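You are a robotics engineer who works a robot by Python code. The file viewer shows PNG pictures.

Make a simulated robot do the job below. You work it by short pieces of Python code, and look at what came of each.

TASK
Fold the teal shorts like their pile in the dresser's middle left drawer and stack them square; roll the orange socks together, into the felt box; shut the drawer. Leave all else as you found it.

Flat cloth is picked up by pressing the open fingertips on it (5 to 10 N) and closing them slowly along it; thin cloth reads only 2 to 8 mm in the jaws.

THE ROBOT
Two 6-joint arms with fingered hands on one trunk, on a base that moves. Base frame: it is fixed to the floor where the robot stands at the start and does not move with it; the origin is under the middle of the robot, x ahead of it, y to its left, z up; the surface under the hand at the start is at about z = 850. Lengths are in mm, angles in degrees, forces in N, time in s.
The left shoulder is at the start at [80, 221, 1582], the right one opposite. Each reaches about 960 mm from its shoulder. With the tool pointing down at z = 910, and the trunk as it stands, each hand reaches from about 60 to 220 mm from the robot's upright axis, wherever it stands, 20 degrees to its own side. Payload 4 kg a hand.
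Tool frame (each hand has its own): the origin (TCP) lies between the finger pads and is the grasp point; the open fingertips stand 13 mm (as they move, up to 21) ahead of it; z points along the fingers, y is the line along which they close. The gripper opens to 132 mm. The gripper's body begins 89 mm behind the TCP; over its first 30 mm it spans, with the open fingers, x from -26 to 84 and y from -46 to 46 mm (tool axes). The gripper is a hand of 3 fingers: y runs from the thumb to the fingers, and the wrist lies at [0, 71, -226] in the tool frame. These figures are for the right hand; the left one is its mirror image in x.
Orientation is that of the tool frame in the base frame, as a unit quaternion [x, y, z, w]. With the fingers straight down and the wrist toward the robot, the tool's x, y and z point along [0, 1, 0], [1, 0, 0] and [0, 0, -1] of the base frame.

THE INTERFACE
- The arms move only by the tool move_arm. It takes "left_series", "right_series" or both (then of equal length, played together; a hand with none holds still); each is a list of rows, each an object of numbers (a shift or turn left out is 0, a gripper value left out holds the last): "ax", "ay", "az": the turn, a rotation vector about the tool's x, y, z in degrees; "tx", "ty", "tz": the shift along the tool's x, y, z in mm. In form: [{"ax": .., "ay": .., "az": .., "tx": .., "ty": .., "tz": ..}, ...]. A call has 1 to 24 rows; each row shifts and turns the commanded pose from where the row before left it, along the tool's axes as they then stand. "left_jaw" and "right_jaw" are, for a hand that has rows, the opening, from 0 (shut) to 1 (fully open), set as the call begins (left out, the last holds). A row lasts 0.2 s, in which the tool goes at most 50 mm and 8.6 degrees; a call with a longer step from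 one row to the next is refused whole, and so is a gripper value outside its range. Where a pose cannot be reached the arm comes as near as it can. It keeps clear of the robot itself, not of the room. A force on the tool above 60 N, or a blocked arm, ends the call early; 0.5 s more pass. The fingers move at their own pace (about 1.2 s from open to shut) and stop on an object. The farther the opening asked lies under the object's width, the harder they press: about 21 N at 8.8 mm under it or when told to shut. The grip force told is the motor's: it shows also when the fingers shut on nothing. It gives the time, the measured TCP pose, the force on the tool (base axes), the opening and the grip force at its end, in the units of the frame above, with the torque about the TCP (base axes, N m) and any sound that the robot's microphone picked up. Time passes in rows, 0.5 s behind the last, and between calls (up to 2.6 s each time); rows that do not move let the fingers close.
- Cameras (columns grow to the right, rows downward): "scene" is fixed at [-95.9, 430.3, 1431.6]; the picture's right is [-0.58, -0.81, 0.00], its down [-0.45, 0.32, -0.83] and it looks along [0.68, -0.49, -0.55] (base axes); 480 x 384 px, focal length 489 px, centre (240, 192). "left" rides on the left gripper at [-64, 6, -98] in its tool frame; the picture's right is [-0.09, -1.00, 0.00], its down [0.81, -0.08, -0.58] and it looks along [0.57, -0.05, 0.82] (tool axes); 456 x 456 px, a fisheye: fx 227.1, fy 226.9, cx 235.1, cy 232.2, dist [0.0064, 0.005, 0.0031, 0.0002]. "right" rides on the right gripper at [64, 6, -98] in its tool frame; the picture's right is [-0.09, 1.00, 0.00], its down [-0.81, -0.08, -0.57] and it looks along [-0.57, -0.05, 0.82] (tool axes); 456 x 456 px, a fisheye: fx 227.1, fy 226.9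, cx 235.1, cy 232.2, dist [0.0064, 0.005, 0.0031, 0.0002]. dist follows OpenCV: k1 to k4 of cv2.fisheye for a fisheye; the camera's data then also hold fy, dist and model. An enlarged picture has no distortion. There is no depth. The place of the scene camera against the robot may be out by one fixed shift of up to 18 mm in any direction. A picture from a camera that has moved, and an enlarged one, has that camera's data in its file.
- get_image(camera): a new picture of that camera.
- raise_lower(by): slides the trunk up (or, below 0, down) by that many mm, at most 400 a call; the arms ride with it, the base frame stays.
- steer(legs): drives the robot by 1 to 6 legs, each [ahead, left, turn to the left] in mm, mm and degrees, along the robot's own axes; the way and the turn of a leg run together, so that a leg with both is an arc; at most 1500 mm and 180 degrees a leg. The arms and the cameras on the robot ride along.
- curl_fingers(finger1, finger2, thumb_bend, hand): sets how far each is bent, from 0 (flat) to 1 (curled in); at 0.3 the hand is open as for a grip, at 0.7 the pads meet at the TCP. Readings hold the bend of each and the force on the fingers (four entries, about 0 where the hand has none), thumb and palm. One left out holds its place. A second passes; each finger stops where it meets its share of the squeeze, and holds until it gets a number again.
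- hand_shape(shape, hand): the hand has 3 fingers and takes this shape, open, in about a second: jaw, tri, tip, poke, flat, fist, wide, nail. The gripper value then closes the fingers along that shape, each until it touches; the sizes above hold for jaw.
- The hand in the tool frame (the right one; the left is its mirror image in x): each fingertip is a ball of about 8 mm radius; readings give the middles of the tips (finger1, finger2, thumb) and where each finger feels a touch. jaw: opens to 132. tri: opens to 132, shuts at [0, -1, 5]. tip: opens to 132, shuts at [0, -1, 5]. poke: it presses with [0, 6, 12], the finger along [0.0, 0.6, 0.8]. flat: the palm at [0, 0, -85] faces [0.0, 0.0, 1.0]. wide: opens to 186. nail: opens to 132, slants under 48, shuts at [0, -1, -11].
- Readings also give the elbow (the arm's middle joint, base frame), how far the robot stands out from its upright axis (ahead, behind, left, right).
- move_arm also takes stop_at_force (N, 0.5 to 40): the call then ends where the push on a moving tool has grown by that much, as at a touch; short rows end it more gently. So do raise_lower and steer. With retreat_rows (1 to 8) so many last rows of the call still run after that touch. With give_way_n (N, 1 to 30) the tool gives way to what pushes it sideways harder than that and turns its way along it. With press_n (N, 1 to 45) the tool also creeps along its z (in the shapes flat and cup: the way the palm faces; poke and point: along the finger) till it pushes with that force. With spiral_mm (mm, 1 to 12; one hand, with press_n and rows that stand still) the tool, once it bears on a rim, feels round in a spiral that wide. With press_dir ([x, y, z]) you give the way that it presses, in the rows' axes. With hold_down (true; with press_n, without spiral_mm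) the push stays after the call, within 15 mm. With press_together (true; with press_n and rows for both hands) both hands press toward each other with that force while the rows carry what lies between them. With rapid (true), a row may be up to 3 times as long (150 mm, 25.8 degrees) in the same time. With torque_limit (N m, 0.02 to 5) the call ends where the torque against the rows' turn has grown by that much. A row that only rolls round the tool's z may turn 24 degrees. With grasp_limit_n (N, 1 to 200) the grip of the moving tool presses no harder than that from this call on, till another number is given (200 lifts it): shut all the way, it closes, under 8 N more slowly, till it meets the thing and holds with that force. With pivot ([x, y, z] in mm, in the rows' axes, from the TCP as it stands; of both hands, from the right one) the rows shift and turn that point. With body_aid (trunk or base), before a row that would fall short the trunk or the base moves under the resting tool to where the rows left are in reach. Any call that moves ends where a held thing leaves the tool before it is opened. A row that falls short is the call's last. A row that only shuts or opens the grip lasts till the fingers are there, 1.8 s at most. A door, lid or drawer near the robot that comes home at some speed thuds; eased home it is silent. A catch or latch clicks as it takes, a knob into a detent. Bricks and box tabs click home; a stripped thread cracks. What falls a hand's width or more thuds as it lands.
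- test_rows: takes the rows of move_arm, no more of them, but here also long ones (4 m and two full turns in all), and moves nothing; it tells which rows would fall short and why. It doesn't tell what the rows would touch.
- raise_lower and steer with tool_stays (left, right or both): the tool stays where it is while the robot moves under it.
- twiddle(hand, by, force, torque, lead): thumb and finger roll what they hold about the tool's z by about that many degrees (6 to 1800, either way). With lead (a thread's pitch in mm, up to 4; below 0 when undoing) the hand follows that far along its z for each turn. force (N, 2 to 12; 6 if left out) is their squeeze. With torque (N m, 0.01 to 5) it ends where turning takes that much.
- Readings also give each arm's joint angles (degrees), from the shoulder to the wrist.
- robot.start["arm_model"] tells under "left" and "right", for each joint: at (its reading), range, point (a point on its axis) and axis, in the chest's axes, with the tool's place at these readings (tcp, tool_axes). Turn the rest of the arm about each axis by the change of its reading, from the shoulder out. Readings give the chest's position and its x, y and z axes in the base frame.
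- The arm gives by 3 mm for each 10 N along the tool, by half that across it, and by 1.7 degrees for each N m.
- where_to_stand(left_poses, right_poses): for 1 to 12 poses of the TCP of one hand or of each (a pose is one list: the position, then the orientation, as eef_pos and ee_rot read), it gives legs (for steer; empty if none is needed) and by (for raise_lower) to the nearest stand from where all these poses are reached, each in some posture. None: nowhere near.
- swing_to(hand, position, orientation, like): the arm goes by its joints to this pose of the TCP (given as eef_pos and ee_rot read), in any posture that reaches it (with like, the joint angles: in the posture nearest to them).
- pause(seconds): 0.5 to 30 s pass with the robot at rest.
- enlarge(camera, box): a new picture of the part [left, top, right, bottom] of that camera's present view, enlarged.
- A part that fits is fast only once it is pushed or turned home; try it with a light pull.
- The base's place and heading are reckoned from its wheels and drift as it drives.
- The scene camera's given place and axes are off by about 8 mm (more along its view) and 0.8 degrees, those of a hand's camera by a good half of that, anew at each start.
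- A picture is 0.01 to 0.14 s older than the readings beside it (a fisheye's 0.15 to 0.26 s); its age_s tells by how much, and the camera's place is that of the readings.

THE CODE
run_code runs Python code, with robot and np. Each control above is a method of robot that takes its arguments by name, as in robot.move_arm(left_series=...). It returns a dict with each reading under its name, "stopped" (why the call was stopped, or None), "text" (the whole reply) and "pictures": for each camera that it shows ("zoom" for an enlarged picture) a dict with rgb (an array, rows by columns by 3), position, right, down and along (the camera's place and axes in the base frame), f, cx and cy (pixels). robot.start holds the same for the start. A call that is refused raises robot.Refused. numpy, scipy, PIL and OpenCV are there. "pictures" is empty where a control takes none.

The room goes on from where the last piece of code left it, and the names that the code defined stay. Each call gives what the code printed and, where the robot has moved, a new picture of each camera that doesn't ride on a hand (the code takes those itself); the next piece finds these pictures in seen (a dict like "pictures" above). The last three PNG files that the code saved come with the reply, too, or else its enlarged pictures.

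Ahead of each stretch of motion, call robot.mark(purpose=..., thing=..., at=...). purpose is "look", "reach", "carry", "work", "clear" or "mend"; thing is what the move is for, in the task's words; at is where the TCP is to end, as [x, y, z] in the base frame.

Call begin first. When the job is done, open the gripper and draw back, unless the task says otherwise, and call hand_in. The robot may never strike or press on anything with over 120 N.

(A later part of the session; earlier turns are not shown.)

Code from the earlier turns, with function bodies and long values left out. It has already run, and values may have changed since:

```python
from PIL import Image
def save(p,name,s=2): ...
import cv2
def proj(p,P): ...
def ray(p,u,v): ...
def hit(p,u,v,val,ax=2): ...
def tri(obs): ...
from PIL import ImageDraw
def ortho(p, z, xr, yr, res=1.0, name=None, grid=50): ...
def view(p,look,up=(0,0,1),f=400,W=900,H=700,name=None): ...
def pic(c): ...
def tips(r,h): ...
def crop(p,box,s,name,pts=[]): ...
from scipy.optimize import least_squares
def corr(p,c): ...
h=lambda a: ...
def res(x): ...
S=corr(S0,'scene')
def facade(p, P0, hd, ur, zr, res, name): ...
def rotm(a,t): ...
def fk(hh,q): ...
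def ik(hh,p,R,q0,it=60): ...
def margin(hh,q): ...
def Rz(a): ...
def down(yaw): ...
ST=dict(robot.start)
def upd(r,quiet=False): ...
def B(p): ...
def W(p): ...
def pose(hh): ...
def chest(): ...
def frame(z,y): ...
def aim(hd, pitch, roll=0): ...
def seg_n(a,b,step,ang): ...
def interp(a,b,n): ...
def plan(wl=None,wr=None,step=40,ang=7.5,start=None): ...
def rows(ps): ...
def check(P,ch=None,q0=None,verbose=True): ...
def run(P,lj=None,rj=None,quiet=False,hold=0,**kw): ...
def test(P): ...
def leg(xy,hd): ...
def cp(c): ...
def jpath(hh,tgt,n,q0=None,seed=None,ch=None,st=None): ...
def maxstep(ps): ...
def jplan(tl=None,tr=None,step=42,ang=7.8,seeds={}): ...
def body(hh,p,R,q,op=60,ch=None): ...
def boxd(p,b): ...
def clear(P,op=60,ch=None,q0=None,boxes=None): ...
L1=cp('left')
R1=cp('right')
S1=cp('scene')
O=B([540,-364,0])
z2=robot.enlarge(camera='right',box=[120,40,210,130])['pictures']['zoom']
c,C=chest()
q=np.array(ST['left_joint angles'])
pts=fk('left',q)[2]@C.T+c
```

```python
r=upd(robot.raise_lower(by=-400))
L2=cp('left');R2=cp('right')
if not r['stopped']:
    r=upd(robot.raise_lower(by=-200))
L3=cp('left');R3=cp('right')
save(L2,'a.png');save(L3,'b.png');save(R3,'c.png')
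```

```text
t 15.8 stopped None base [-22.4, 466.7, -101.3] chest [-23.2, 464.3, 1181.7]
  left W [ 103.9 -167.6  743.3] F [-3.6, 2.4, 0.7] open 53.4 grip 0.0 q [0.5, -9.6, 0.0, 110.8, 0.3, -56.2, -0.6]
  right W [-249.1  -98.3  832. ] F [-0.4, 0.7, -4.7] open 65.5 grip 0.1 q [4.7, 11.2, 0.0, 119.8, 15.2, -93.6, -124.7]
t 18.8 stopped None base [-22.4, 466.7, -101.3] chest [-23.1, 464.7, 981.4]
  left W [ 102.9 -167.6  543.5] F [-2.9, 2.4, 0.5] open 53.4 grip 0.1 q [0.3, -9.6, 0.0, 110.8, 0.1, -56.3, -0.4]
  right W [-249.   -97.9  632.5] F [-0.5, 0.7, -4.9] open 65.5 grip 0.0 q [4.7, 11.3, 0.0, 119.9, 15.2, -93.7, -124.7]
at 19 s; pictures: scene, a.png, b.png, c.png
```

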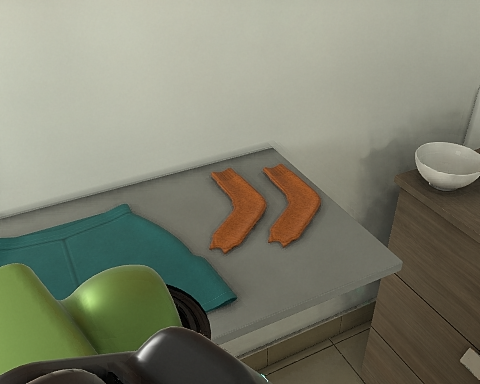

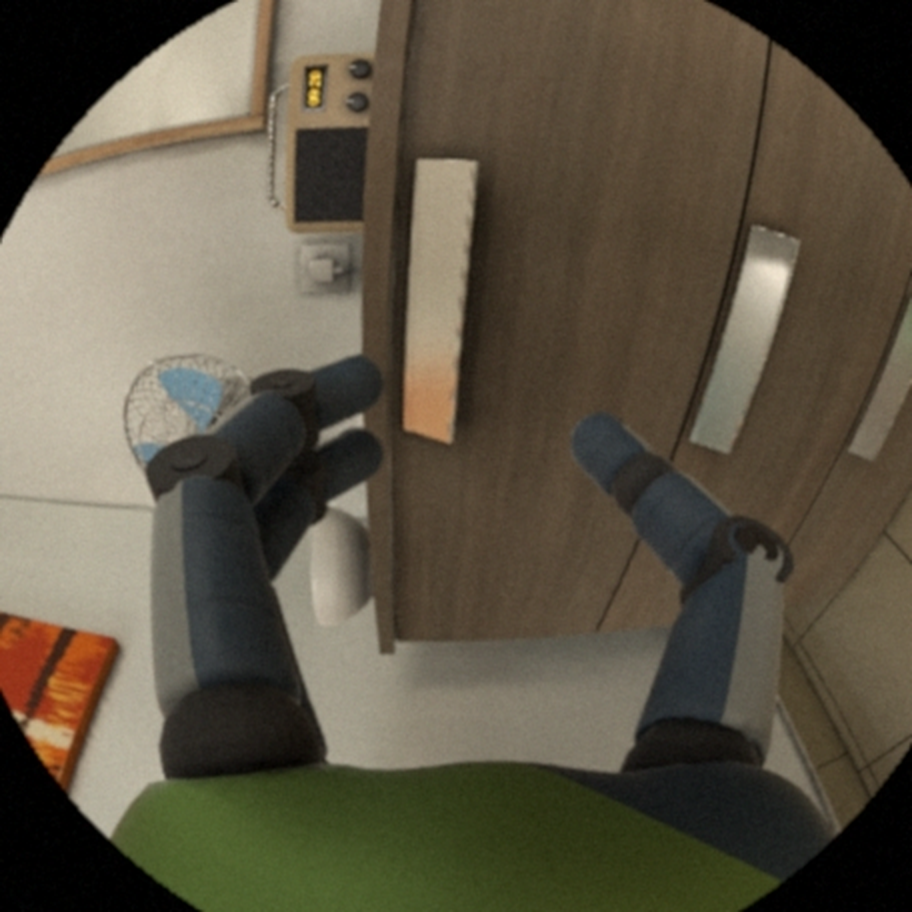

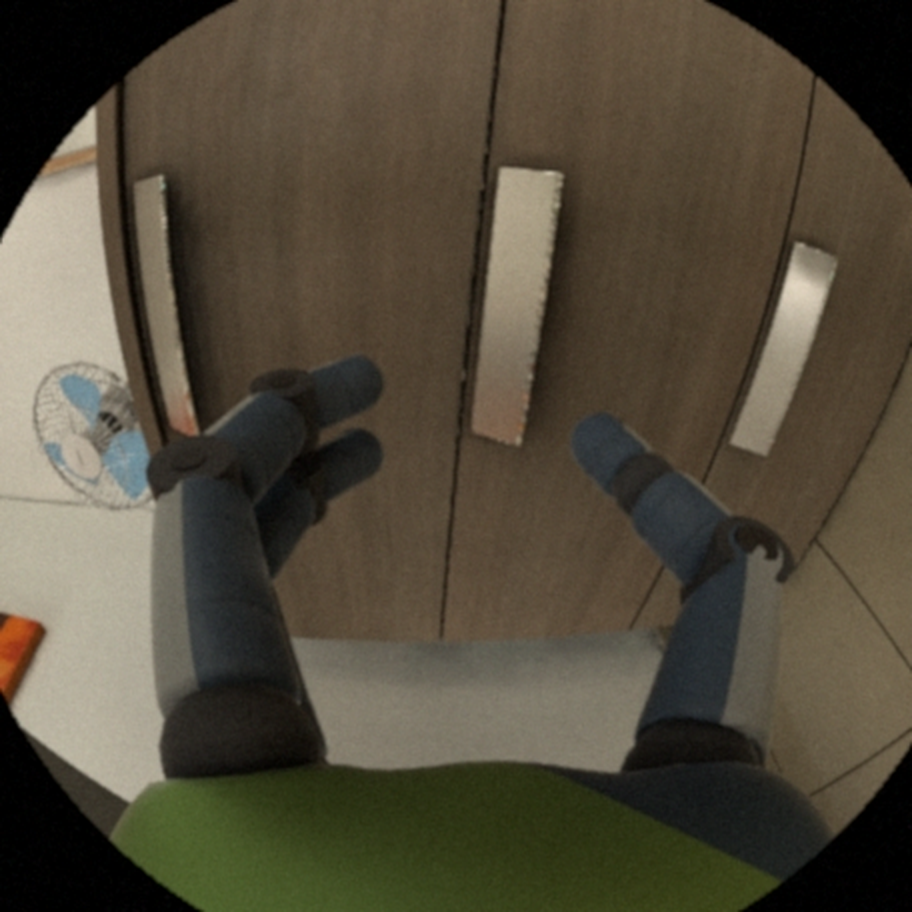

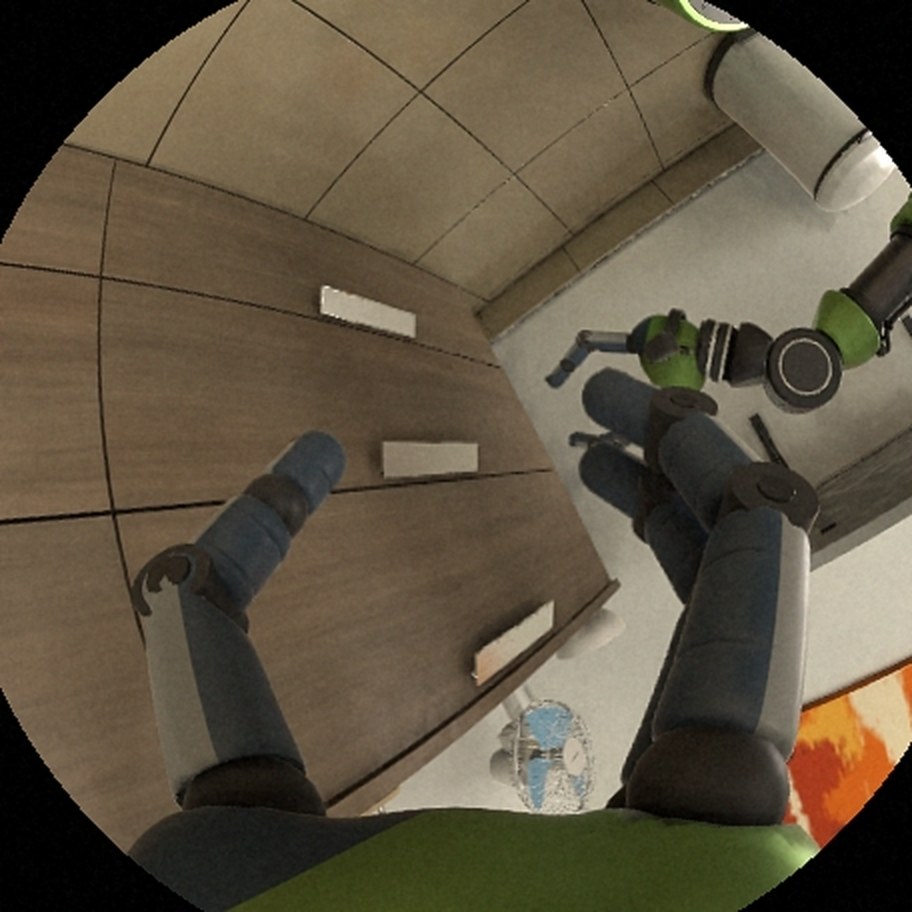

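```python
HP={}
for nm,a,b,c_ in [('top R',(753,226),(500,168),(384,477)),('low R',(799,239),(563,174),(384,443)),('top L',(691,441),(472,432),(478,471)),('low L',(729,453),(521,444),(478,443))]:
    X,e=tri([(L2,*h(a)),(L3,*h(b)),(R3,*h(c_))]); X2,_=tri([(L2,*h(a)),(L3,*h(b))]); print(nm,W(X),np.array(e),W(X2)); HP[nm]=X
X,e=tri([(L2,*h((597,630))),(L3,*h((441,639))),(R3,*h((552,470)))]); print('gap left end',W(X),e)
X,e=tri([(L3,*h((631,629))),(R3,*h((500,367)))]); print('low gap left end',W(X),e)
X,e=tri([(R1,*h((122,128))),(R3,*h((114,512)))]); print('cross',W(X),e)
z2=robot.enlarge(camera='right',box=[175,195,255,275])['pictures']['zoom']
Image.fromarray(z2['rgb']).resize((912,912),Image.BICUBIC).save('a.png')
z2=robot.enlarge(camera='right',box=[215,280,295,360])['pictures']['zoom']
Image.fromarray(z2['rgb']).resize((912,912),Image.BICUBIC).save('b.png')
z2=robot.enlarge(camera='left',box=[40,70,130,160])['pictures']['zoom']
Image.fromarray(z2['rgb']).resize((912,912),Image.BICUBIC).save('c.png')
```

```text
top R [  18.6 -373.2  513.7] [1.3 3.3 4.3] [  19.2 -370.4  517.4]
low R [  17.6 -353.7  478.9] [1.7 1.5 3. ] [  17.5 -355.   480. ]
top L [ 217.6 -375.2  512.8] [0.2 3.7 3.8] [ 215.  -369.7  517.1]
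low L [ 217.2 -356.3  476.9] [1.7 3.  4.5] [ 216.3 -355.2  480.3]
gap left end [ 518.9 -389.8  518.7] [0.7936287210855464, 7.648632335253933, 8.1923009967339]
low gap left end [ 545.6 -402.3  245.6] [6.860268629894027, 6.8602686298940645]
cross [-282.1 -369.9  524.3] [2.757959678750696, 2.757959678750658]
at 19 s; pictures: a.png, b.png, c.png
```

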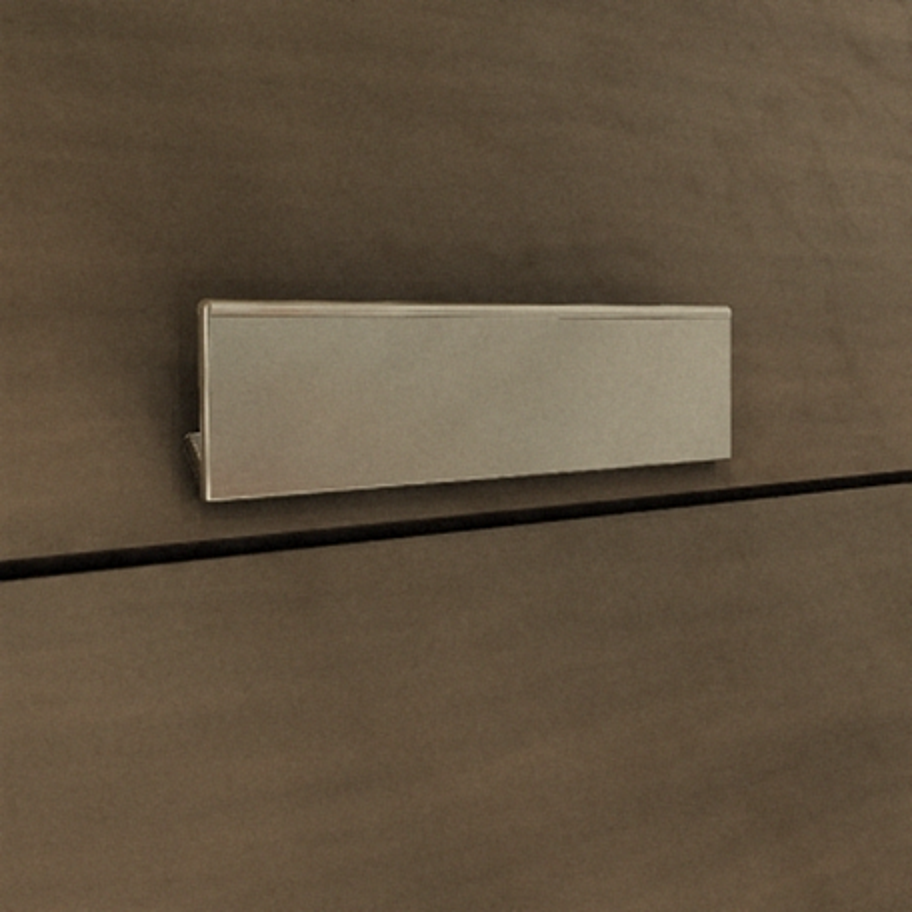

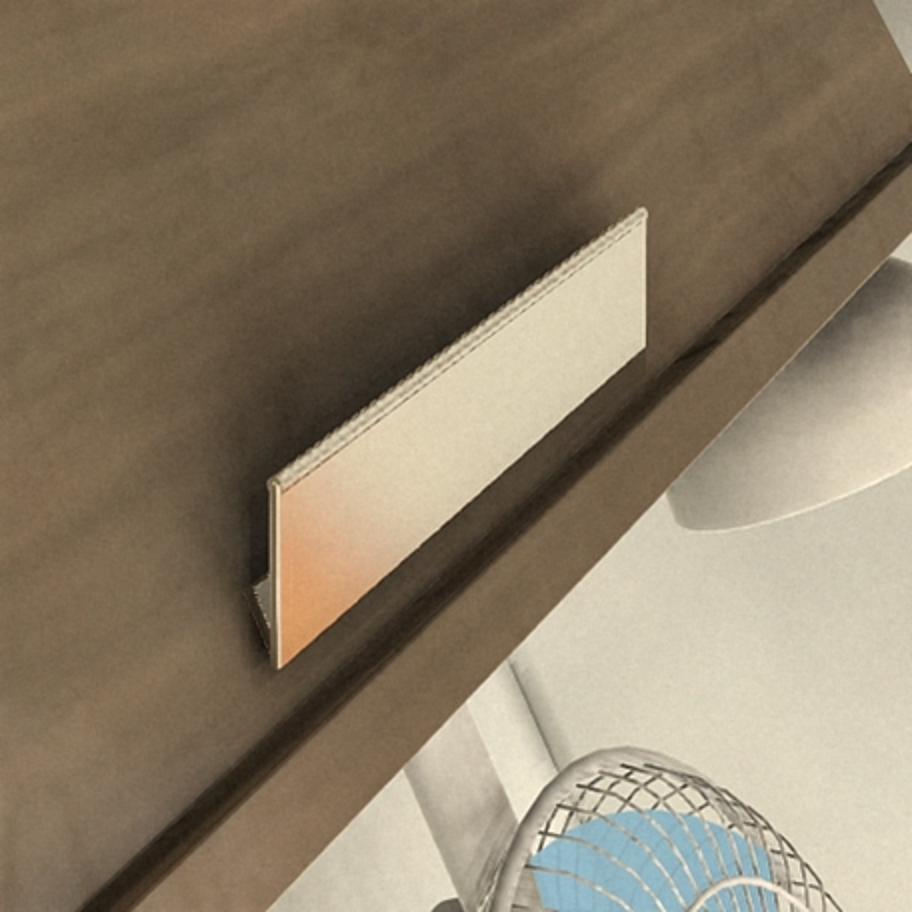

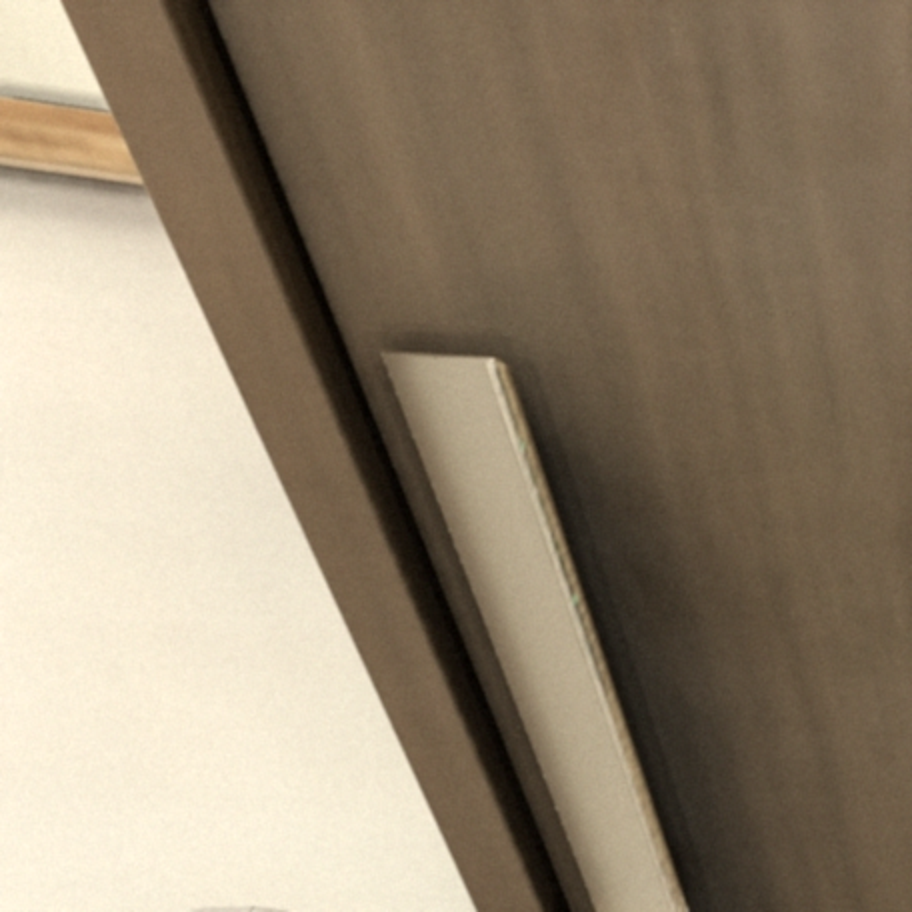

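```python
z2=robot.enlarge(camera='right',box=[265,140,365,240])['pictures']['zoom']
Image.fromarray(z2['rgb']).resize((912,912),Image.BICUBIC).save('a.png')
p,R=pose('left')
# resample the left picture on the hand's y-z plane (x=0) and the finger plane (x=-12)
def toolplane(P_,p,R,x,name):
    ys=np.arange(90,-90,-.25); zs=np.arange(-130,30,.25); Y,Z=np.meshgrid(ys,zs,indexing='ij')
    Q=p+np.stack([np.full_like(Y,x),Y,Z],-1)@R.T; uv=np.nan_to_num(proj(P_,Q).astype(np.float32),nan=-10)
    I=Image.fromarray(cv2.remap(P_['rgb'],uv[...,0],uv[...,1],cv2.INTER_CUBIC)); D=ImageDraw.Draw(I,'RGBA')
    for y in range(-80,90,20): D.line([(0,(90-y)*4),(640,(90-y)*4)],fill=(255,255,255,70)); D.text((2,(90-y)*4),str(y),fill=(255,255,0,255))
    for z in range(-120,30,20): D.line([((z+130)*4,0),((z+130)*4,720)],fill=(255,255,255,70)); D.text(((z+130)*4,2),str(z),fill=(255,255,0,255))
    I.save(name)
toolplane(L3,p,R,0,'b.png')
```

```text
at 19 s; pictures: a.png, b.png
```

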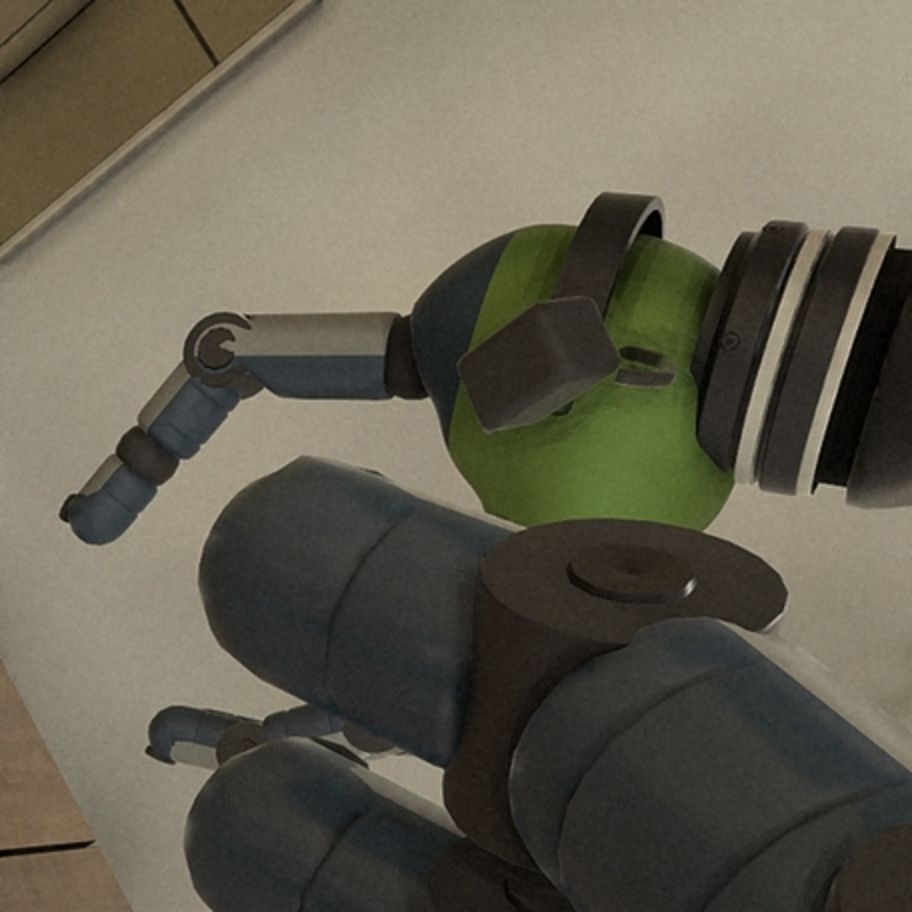

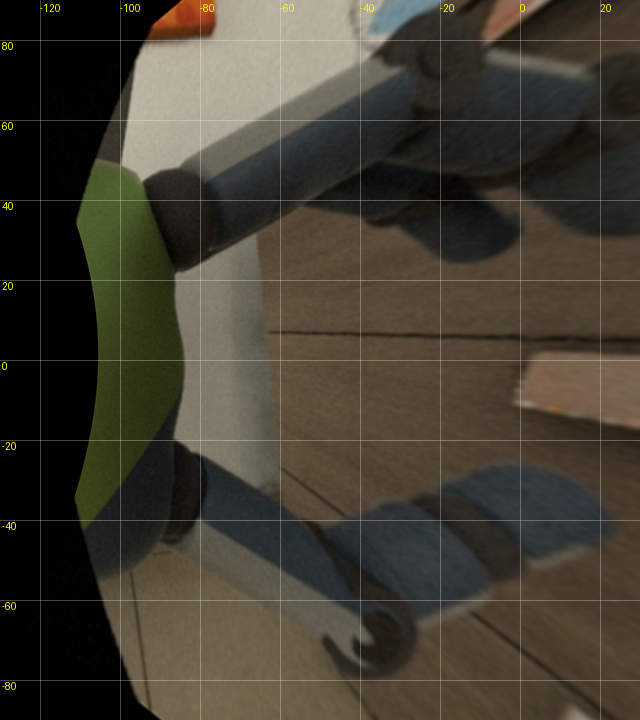

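```python
def darkline(P_,v,u0,u1):
    g=P_['rgb'].astype(float).sum(2)[v-1:v+2].mean(0)[u0:u1]; i=g.argmin(); w=np.maximum(np.median(g)-g,0)[max(i-2,0):i+3]; return u0+max(i-2,0)+(w*np.arange(len(w))).sum()/w.sum()
def linefit(obs):
    # horizontal line Y=a+b*(X-118), z=c in the work frame
    def f(x):
        r=[]
        for P_,u,v in obs:
            o=W(P_['position']);d=W(ray(P_,u,v)); t=np.array([1,x[1],0]); n=np.cross(d,t); n/=np.linalg.norm(n); r.append((o-[118,x[0],x[2]])@n)
        return r
    s=least_squares(f,[-378,0,525]); return s.x[0],np.degrees(s.x[1]),s.x[2],np.abs(s.fun).max()
ob=[(L2,darkline(L2,v,u-8,u+8),v) for u,v in [(382,40),(375,90),(366,130),(356,170),(342,215),(304,305)]]+[(L3,darkline(L3,v,u-7,u+5),v) for u,v in [(249,20),(246,60),(240,120),(234,170),(227,240),(223,290)]]
print(linefit(ob))
ch=chest()
for low in [0,50,80]:
    chx=(ch[0]-[0,0,low],ch[1]); Rg=aim(-100.3,-15)
    P2=plan([(B([118,-328,474]),Rg),(B([118,-362,497]),Rg),(B([118,20,497]),Rg)],None,start={'left':(pose('left')[0]-[0,0,low],pose('left')[1])})
    q=check(P2,chx); clear(P2,36,chx); print(W(fk('left',q['left'])[2]@chx[1].T+chx[0]))
```

```text
(np.float64(-375.5533014394625), np.float64(-0.6893216105974969), np.float64(526.1264849794463), np.float64(0.9731926029275223))
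  left rows 17 err 0.2 margin 29 jump 17 end q [  3.7 -36.6   0.  106.8  22.7  -5.8 -23.6] min|j6| 4
  left {'wall': (529, 5, 13), 'table': (76, 5, 15), 'dresser': (-9, 7, 0)}
[[ 113.9  373.2 1085.5]
 [ 114.   373.1  981.9]
 [ 106.8  565.3  657.7]
 [ 110.3  475.1  585.2]
 [ 118.9  256.3  507. ]
 [ 118.6  192.8  477.4]]
  left rows 17 err 0.1 margin 27 jump 12 end q [  3.8 -39.5   0.  116.9  10.9 -12.7 -11.7] min|j6| 13
  left {'wall': (529, 5, 13), 'table': (77, 0, 16), 'dresser': (-9, 7, 0)}
[[ 113.9  373.2 1035.5]
 [ 114.   373.1  931.9]
 [ 105.6  581.6  618. ]
 [ 109.7  483.1  557.3]
 [ 119.1  256.3  506.9]
 [ 118.8  192.8  477.3]]
  left rows 17 err 0.1 margin 24 jump 10 end q [  3.9 -40.9   0.  122.6   8.4 -17.   -9.1] min|j6| 17
  left {'wall': (529, 5, 13), 'table': (77, 0, 16), 'dresser': (-9, 7, 0)}
[[ 113.9  373.2 1005.5]
 [ 114.   373.1  901.9]
 [ 105.2  589.1  593.1]
 [ 109.5  486.3  540. ]
 [ 119.2  256.3  506.9]
 [ 118.8  192.8  477.3]]
at 19 s; pictures: none, as the robot has not moved
```

```python
Rg=aim(-100.6,-12)
robot.mark(purpose='reach',thing="pull of the dresser's middle left drawer",at=[float(v) for v in B([116,-358,496])])
P=plan([(B([114,-290,476]),Rg),(B([116,-325,474]),Rg,20),(B([116,-352,492.5]),Rg,9)])
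check(P)
r=run(P,lj=36/132)
L4=cp('left');R4=cp('right'); save(L4,'a.png')
uv=proj(R4,pose('left')[0]); print(uv,ST['left_fingertips'],ST['left_finger forces'])
z2=robot.enlarge(camera='right',box=[int(uv[0])-35,int(uv[1])-35,int(uv[0])+35,int(uv[1])+35])['pictures']['zoom']
Image.fromarray(z2['rgb']).resize((912,912),Image.BICUBIC).save('b.png')
```

```text
left rows 10 err 0.1 margin 46 jump 14 end q [  2.   21.2   0.   52.5   4.7 -11.9  -5.1] min|j6| 11
t 21.9 stopped None base [-22.4, 466.7, -101.3] chest [-23.2, 463.9, 981.4]
  left W [ 116.4 -353.4  491.3] F [-3.7, 3.3, 0.0] open 37.5 grip 0.0 q [2.0, 20.6, 0.0, 53.8, 4.8, -12.2, -5.4]
  right W [-248.9  -98.   631.4] F [-0.8, 1.0, -4.8] open 65.5 grip 0.1 q [4.7, 11.2, 0.0, 119.9, 15.2, -93.6, -124.7]
[220.6 227. ] [[-12.5, 26.6, 5.2], [12.0, 25.7, 4.7], [-0.4, -27.0, 4.0]] [0.0, 0.0, 0.0, 0.1, 0.0, 0.0]
at 22 s; pictures: scene, a.png, b.png
```

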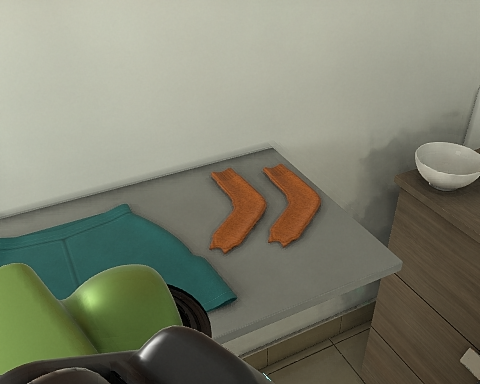

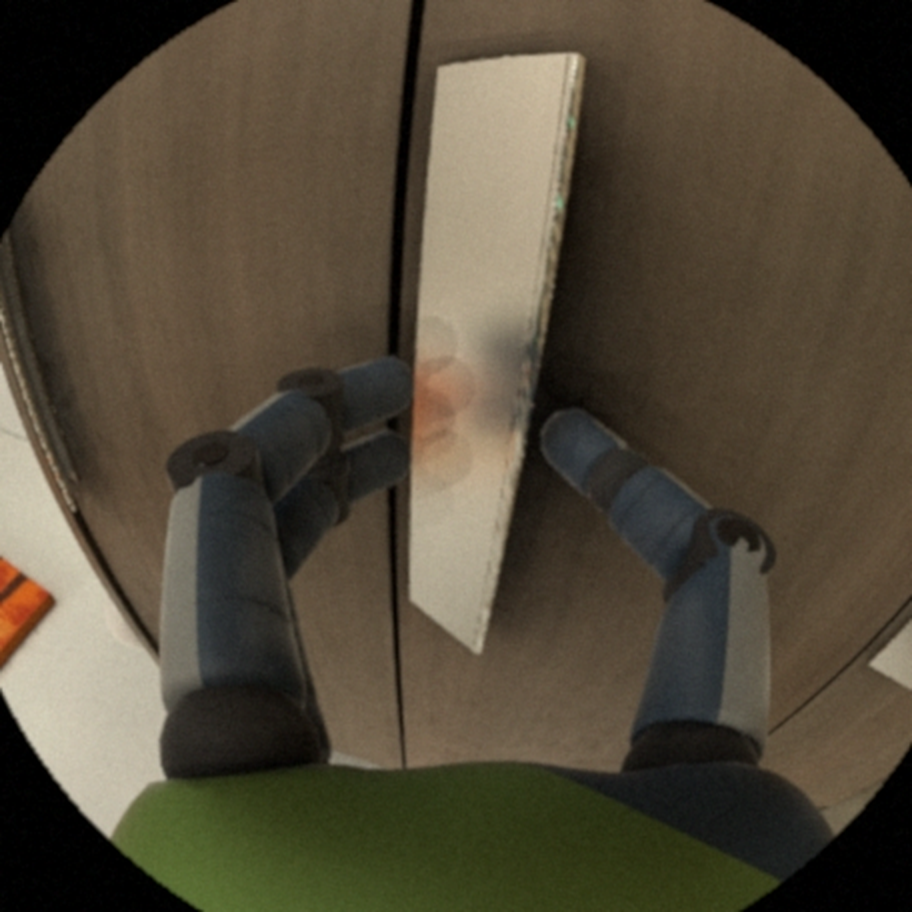

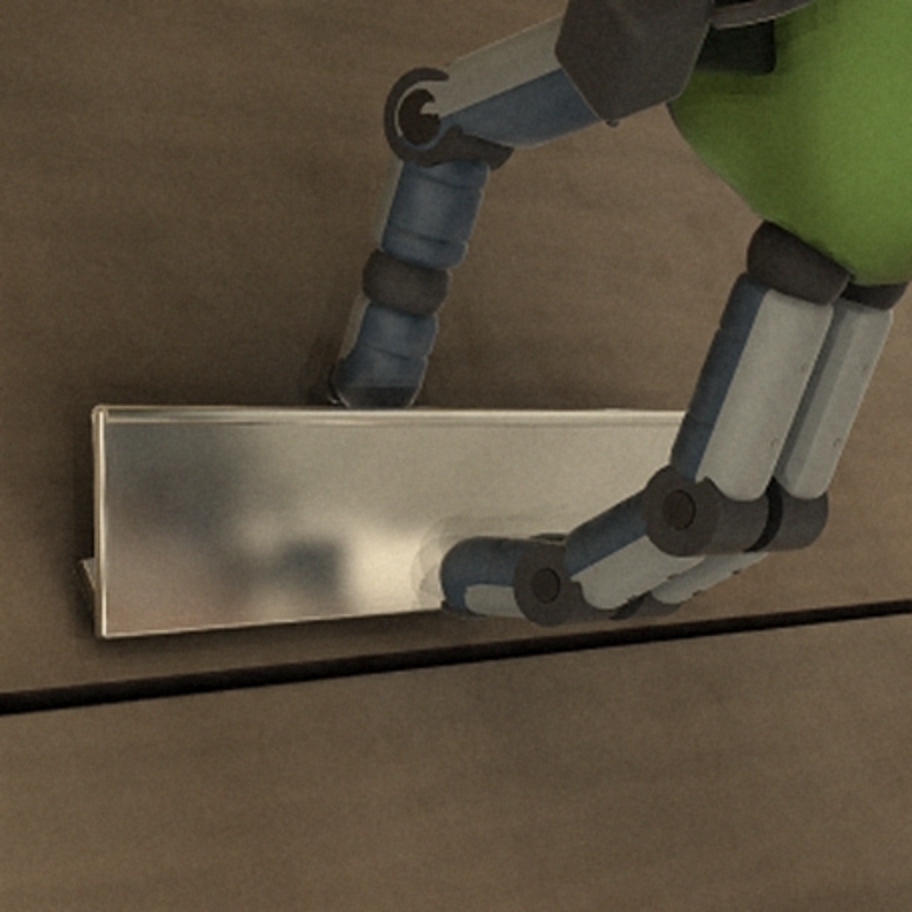

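```python
for nm,a,b,c_ in [('top R',(753,226),(500,168),(438,66)),('low R',(799,239),(563,174),(584,55)),('top L',(691,441),(472,432),(410,598)),('low L',(729,453),(521,444),(480,654))]:
    X,e=tri([(L2,*h(a)),(L3,*h(b)),(L4,*h(c_))]); print(nm,W(X),np.array(e))
ob2=ob+[(L4,darkline(L4,v,u-7,u+7),v) for u,v in [(206,20),(202,70),(198,130),(198,290),(201,350)]]
print(linefit(ob2))
print(W(tips(ST,'left')))
r=upd(robot.move_arm(left_series=[{'ty':1.0}]*3+[{'tx':0}]*2,press_n=4)); print(r['left_finger forces'],W(tips(ST,'left')))
print(r['text'][-400:])
```

```text
top R [  18.9 -371.4  516.7] [0.4 0.5 0.6]
low R [  17.5 -355.4  479.8] [0.5 0.5 0.1]
top L [ 215.8 -371.4  516.4] [0.4 0.7 0.4]
low L [ 215.8 -353.3  480.6] [1.  0.8 1.6]
(np.float64(-376.60368139202), np.float64(-0.6036427679338209), np.float64(525.6089955537149), np.float64(1.4204808631241477))
[[ 103.9 -352.8  518.4]
 [ 128.4 -352.8  517.4]
 [ 116.  -363.   465.7]]
t 23.0 stopped None base [-22.4, 466.7, -101.3] chest [-23.2, 463.9, 981.4]
  left W [ 116.5 -354.5  494.1] F [-3.7, 2.9, -0.1] open 37.5 grip 0.0 q [2.0, 20.6, 0.0, 54.3, 4.6, -12.8, -5.2]
  right W [-248.9  -98.   631.4] F [-0.3, 0.8, -4.8] open 65.5 grip 0.2 q [4.7, 11.2, 0.0, 119.9, 15.2, -93.6, -124.7]
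[0.1, 0.0, 0.0, 0.0, 0.0, 0.0] [[ 104.  -353.8  521.2]
 [ 128.5 -353.8  520.2]
 [ 116.1 -364.   468.5]]
 [4.7, 11.2, 0.0, 119.9, 15.2, -93.6, -124.7]
right_elbow: [-286.0, 327.0, 621.0]
left joints allow a turn about the tool's z of: [0.0, 0.0]
trunk travel left (down, up): [-234.0, 606.0]
robot x, y, heading: [-22.4, 466.7, -101.3]
stands out: [830.0, 290.0, 300.0, 300.0]
chest position: [-23.2, 463.9, 981.4]
chest axes: [[-0.1993, -0.9799, -0.0027], [0.9799, -0.1993, 0.0], [-0.0005, -0.0026, 1.0]]
at 23 s; pictures: scene
```

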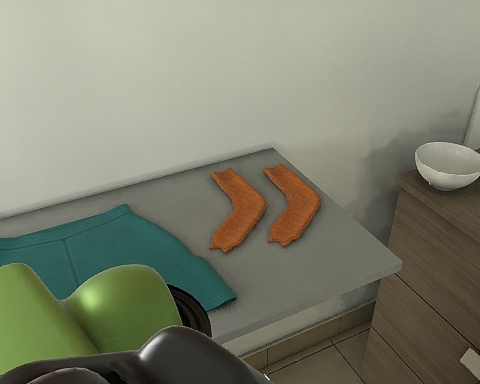

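```python
F0=np.array(ST['left_force'])
P=plan([(B([116.5,-360.5,496]),Rg,3.5)])
r=run(P); print(W(np.array(r['left_force'])-F0),r['left_finger forces'],W(tips(ST,'left')))
r=upd(robot.move_arm(left_series=[{'tx':0}],left_jaw=0.0)); print(W(np.array(r['left_force'])-F0),r['left_finger forces'],W(tips(ST,'left')))
uv=proj(R4,pose('left')[0])
z2=robot.enlarge(camera='right',box=[int(uv[0])-35,int(uv[1])-35,int(uv[0])+35,int(uv[1])+35])['pictures']['zoom']
Image.fromarray(z2['rgb']).resize((912,912),Image.BICUBIC).save('b.png')
```

```text
t 24.0 stopped None base [-22.4, 466.8, -101.3] chest [-23.1, 464.4, 981.4]
  left W [ 116.4 -356.3  493.1] F [-3.2, 12.6, -1.7] open 36.8 grip 0.1 q [2.0, 21.0, 0.0, 54.0, 4.9, -13.5, -5.3]
  right W [-248.7  -97.8  631.5] F [-0.9, 0.8, -4.7] open 65.5 grip 0.0 q [4.7, 11.2, 0.0, 119.9, 15.2, -93.6, -124.7]
[-1.2  9.6 -1.6] [0.0, 0.1, 0.1, 0.0, 9.8, 0.0] [[ 103.9 -356.   520.2]
 [ 128.4 -356.   519.2]
 [ 115.3 -364.2  469.5]]
t 25.9 stopped None base [-22.4, 466.7, -101.3] chest [-23.1, 464.3, 981.4]
  left W [ 116.9 -357.8  495.5] F [-2.1, 9.4, -0.9] open 15.0 grip 9.6 q [2.0, 21.3, 0.0, 53.3, 5.3, -12.2, -5.7]
  right W [-248.8  -98.   631.4] F [-0.5, 0.7, -4.9] open 65.5 grip 0.1 q [4.7, 11.2, 0.0, 119.9, 15.2, -93.6, -124.7]
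[ 0.4  6.7 -0.8] [5.9, 5.8, 0.1, 0.0, 7.3, 0.0] [[ 105.  -358.9  511.4]
 [ 128.4 -359.5  510.8]
 [ 117.4 -364.9  481.1]]
at 26 s; pictures: scene, b.png
```

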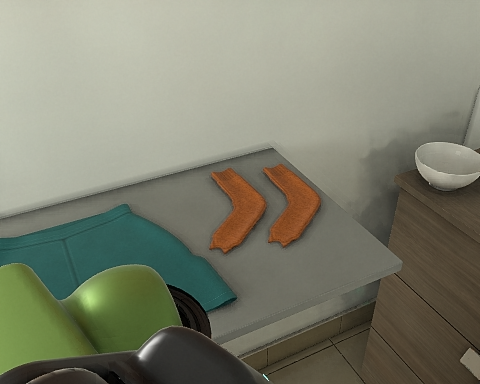

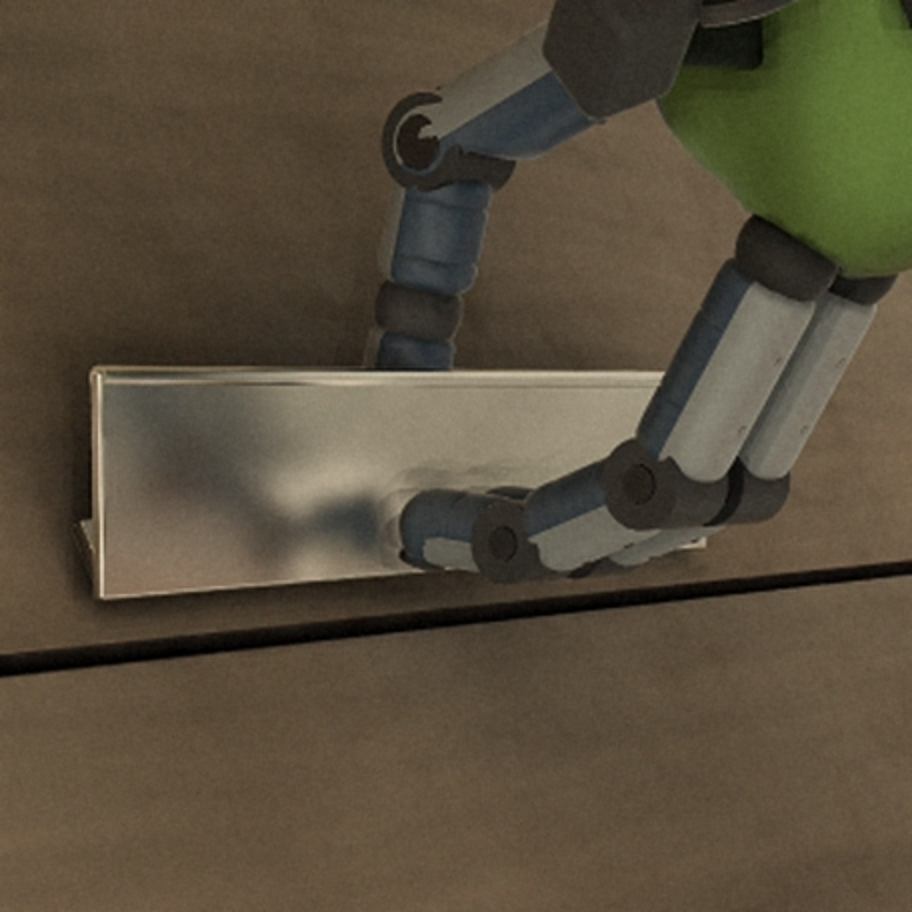

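```python
robot.mark(purpose='work',thing="pull the dresser's middle left drawer open",at=[float(v) for v in B([120,0,496])])
def straight(hh,d,steps):
    R=pose(hh)[1]; t=R.T@np.array(d,float); return [dict(tx=float(t[0]*s),ty=float(t[1]*s),tz=float(t[2]*s)) for s in steps]
dout=Rz(79.4)@np.array([1,0,0])
r=upd(robot.move_arm(left_series=straight('left',dout,[2,3,4,6,8,11,14,16,16]),left_jaw=0.0,give_way_n=12)); print(W(np.array(r['left_force'])-F0),r['left_finger forces'],W(tips(ST,'left')))
save(cp('right'),'b.png')
```

```text
t 28.2 stopped None base [-22.4, 466.7, -101.3] chest [-23.1, 464.1, 981.4]
  left W [ 117.2 -280.4  496.7] F [-0.3, -1.7, -2.2] open 13.6 grip 20.7 q [2.2, 7.0, 0.0, 72.8, 4.4, -16.7, -4.9]
  right W [-248.9  -98.   631.3] F [-0.5, 0.6, -5.0] open 65.5 grip 0.0 q [4.7, 11.2, 0.0, 119.9, 15.2, -93.6, -124.7]
[ 4.1 -3.9 -2.1] [10.2, 10.3, 0.0, 0.0, 24.0, 0.0] [[ 105.2 -281.1  506.8]
 [ 129.4 -281.7  507. ]
 [ 117.  -288.8  481.8]]
at 28 s; pictures: scene, b.png
```

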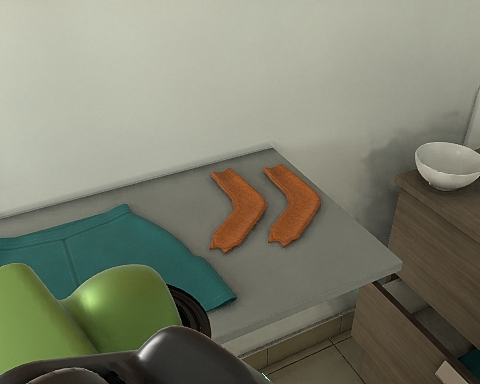

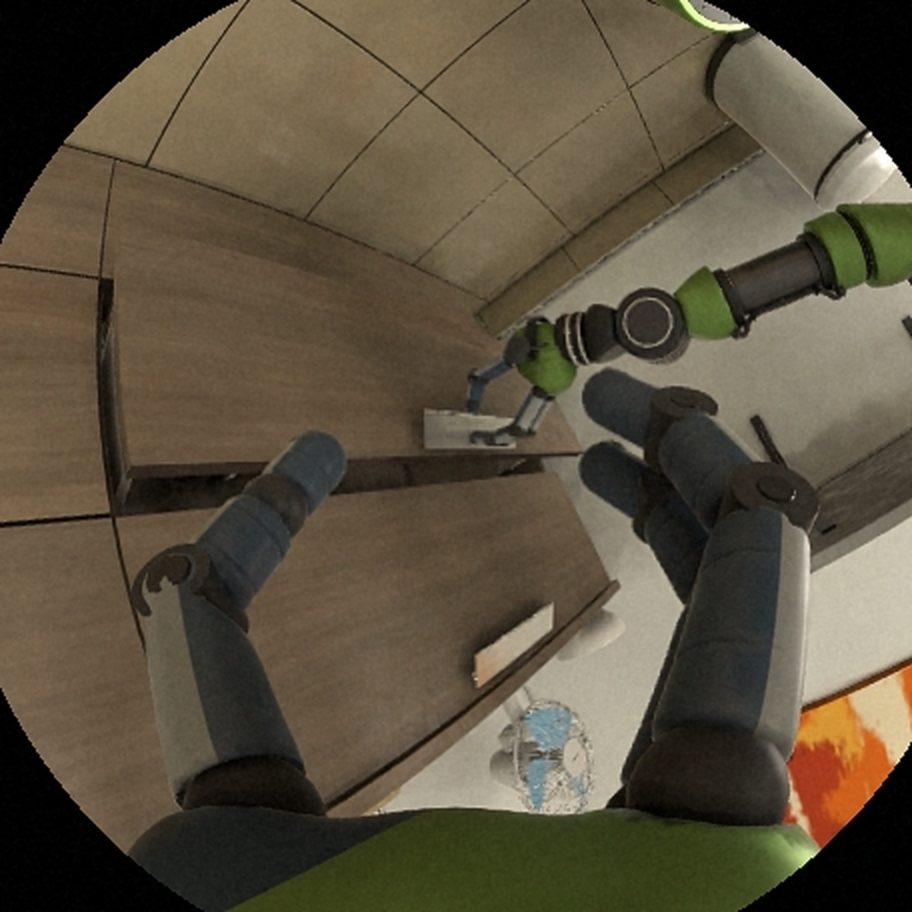

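```python
dout=Rz(78.9)@np.array([1,0,0])
r=upd(robot.move_arm(left_series=straight('left',dout,[8,16,22,24,24,24,24,20,14,8]),give_way_n=8)); print(W(np.array(r['left_force'])-F0),r['left_finger forces'])
if not r['stopped']:
    r=upd(robot.move_arm(left_series=straight('left',dout,[5]*24),give_way_n=8,stop_at_force=12)); print(W(np.array(r['left_force'])-F0),r['left_finger forces'])
R5=cp('right');save(R5,'b.png');S5=cp('scene');save(S5,'a.png')
```

```text
t 30.9 stopped None base [-22.4, 466.7, -101.3] chest [-23.0, 464.1, 981.4]
  left W [118.6 -96.8 497.7] F [-2.8, -2.0, -8.6] open 12.7 grip 20.7 q [2.7, -20.9, 0.0, 99.3, 6.1, -14.2, -6.5]
  right W [-248.7  -98.3  631. ] F [-0.3, 0.9, -4.7] open 65.5 grip 0.1 q [4.7, 11.2, 0.0, 119.8, 15.2, -93.6, -124.7]
[ 1.7 -4.7 -8.5] [8.7, 7.6, 0.0, 0.0, 24.7, 0.1]
t 35.0 stopped stopped in row 18 (left hand): the force on the tool changed by as much as was asked; the commanded pose now lies on the row's line, as far along as the tool got base [-22.3, 466.8, -101.3] chest [-22.5, 464.8, 981.4]
  left W [119.8 -19.5 498.7] F [-2.0, -2.9, -10.0] open 11.7 grip 20.7 q [3.5, -31.7, 0.0, 105.1, 15.6, -8.5, -16.1]
  right W [-248.   -97.7  631.6] F [-0.2, 0.9, -4.9] open 65.5 grip 0.0 q [4.7, 11.2, 0.0, 119.8, 15.2, -93.6, -124.7]
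[ 2.7 -5.4 -9.9] [9.6, 9.3, 0.0, 0.0, 27.7, 0.0]
at 35 s; pictures: scene, b.png, a.png
```

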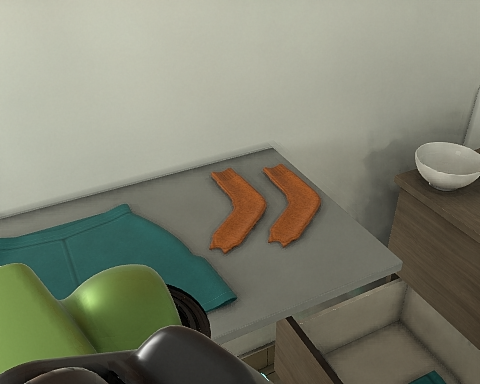

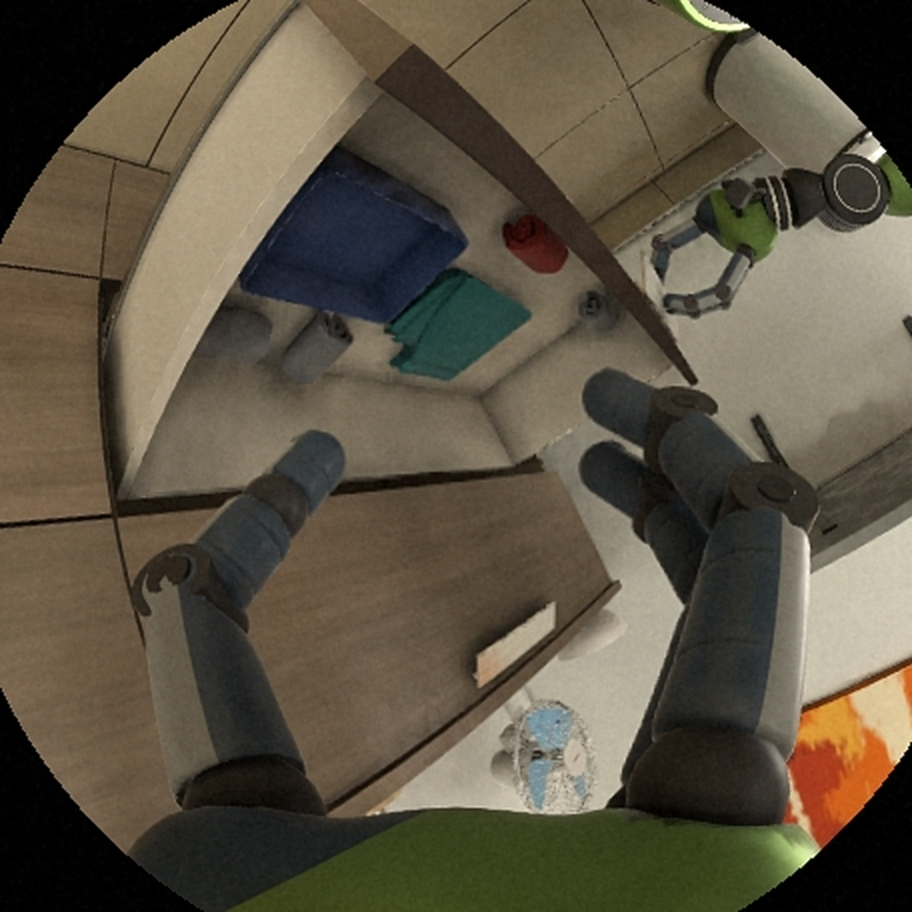

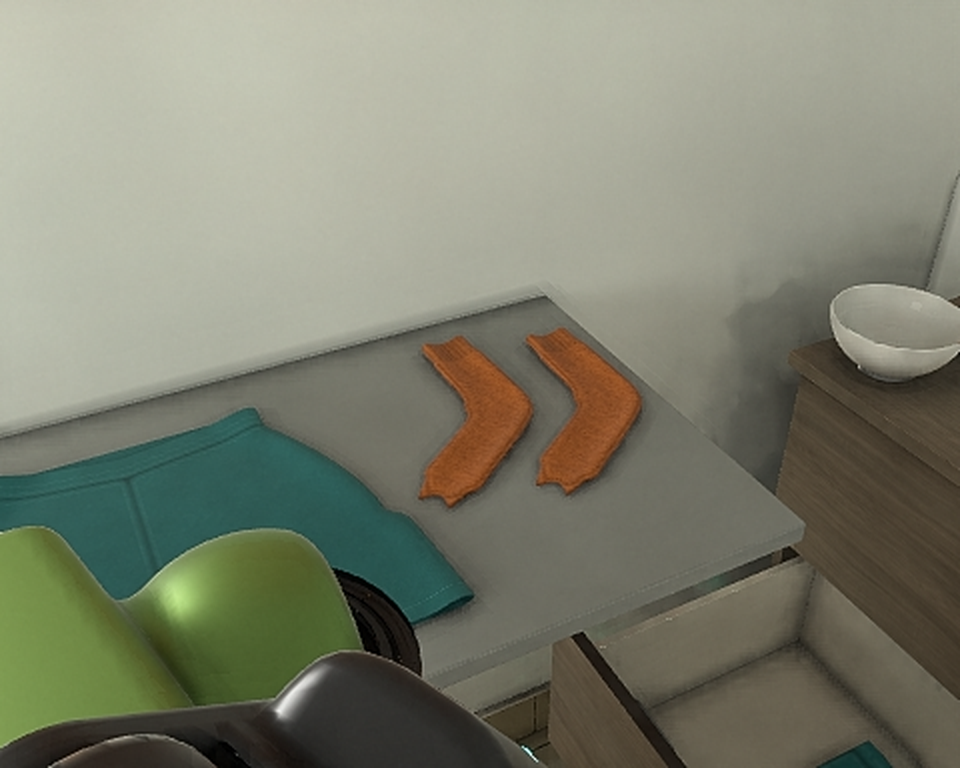

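```python
def zoom(c,box,name=None,s=2):
    z=robot.enlarge(camera=c,box=[int(b) for b in box])['pictures']['zoom']
    if name: save(z,name,s)
    return corr(z,c)
Z5=zoom('right',[185,120,275,210],'a.png')
zoom('right',[230,90,320,180],'b.png')
zoom('right',[95,65,245,215],'c.png');
```

```text
at 35 s; pictures: a.png, b.png, c.png
```

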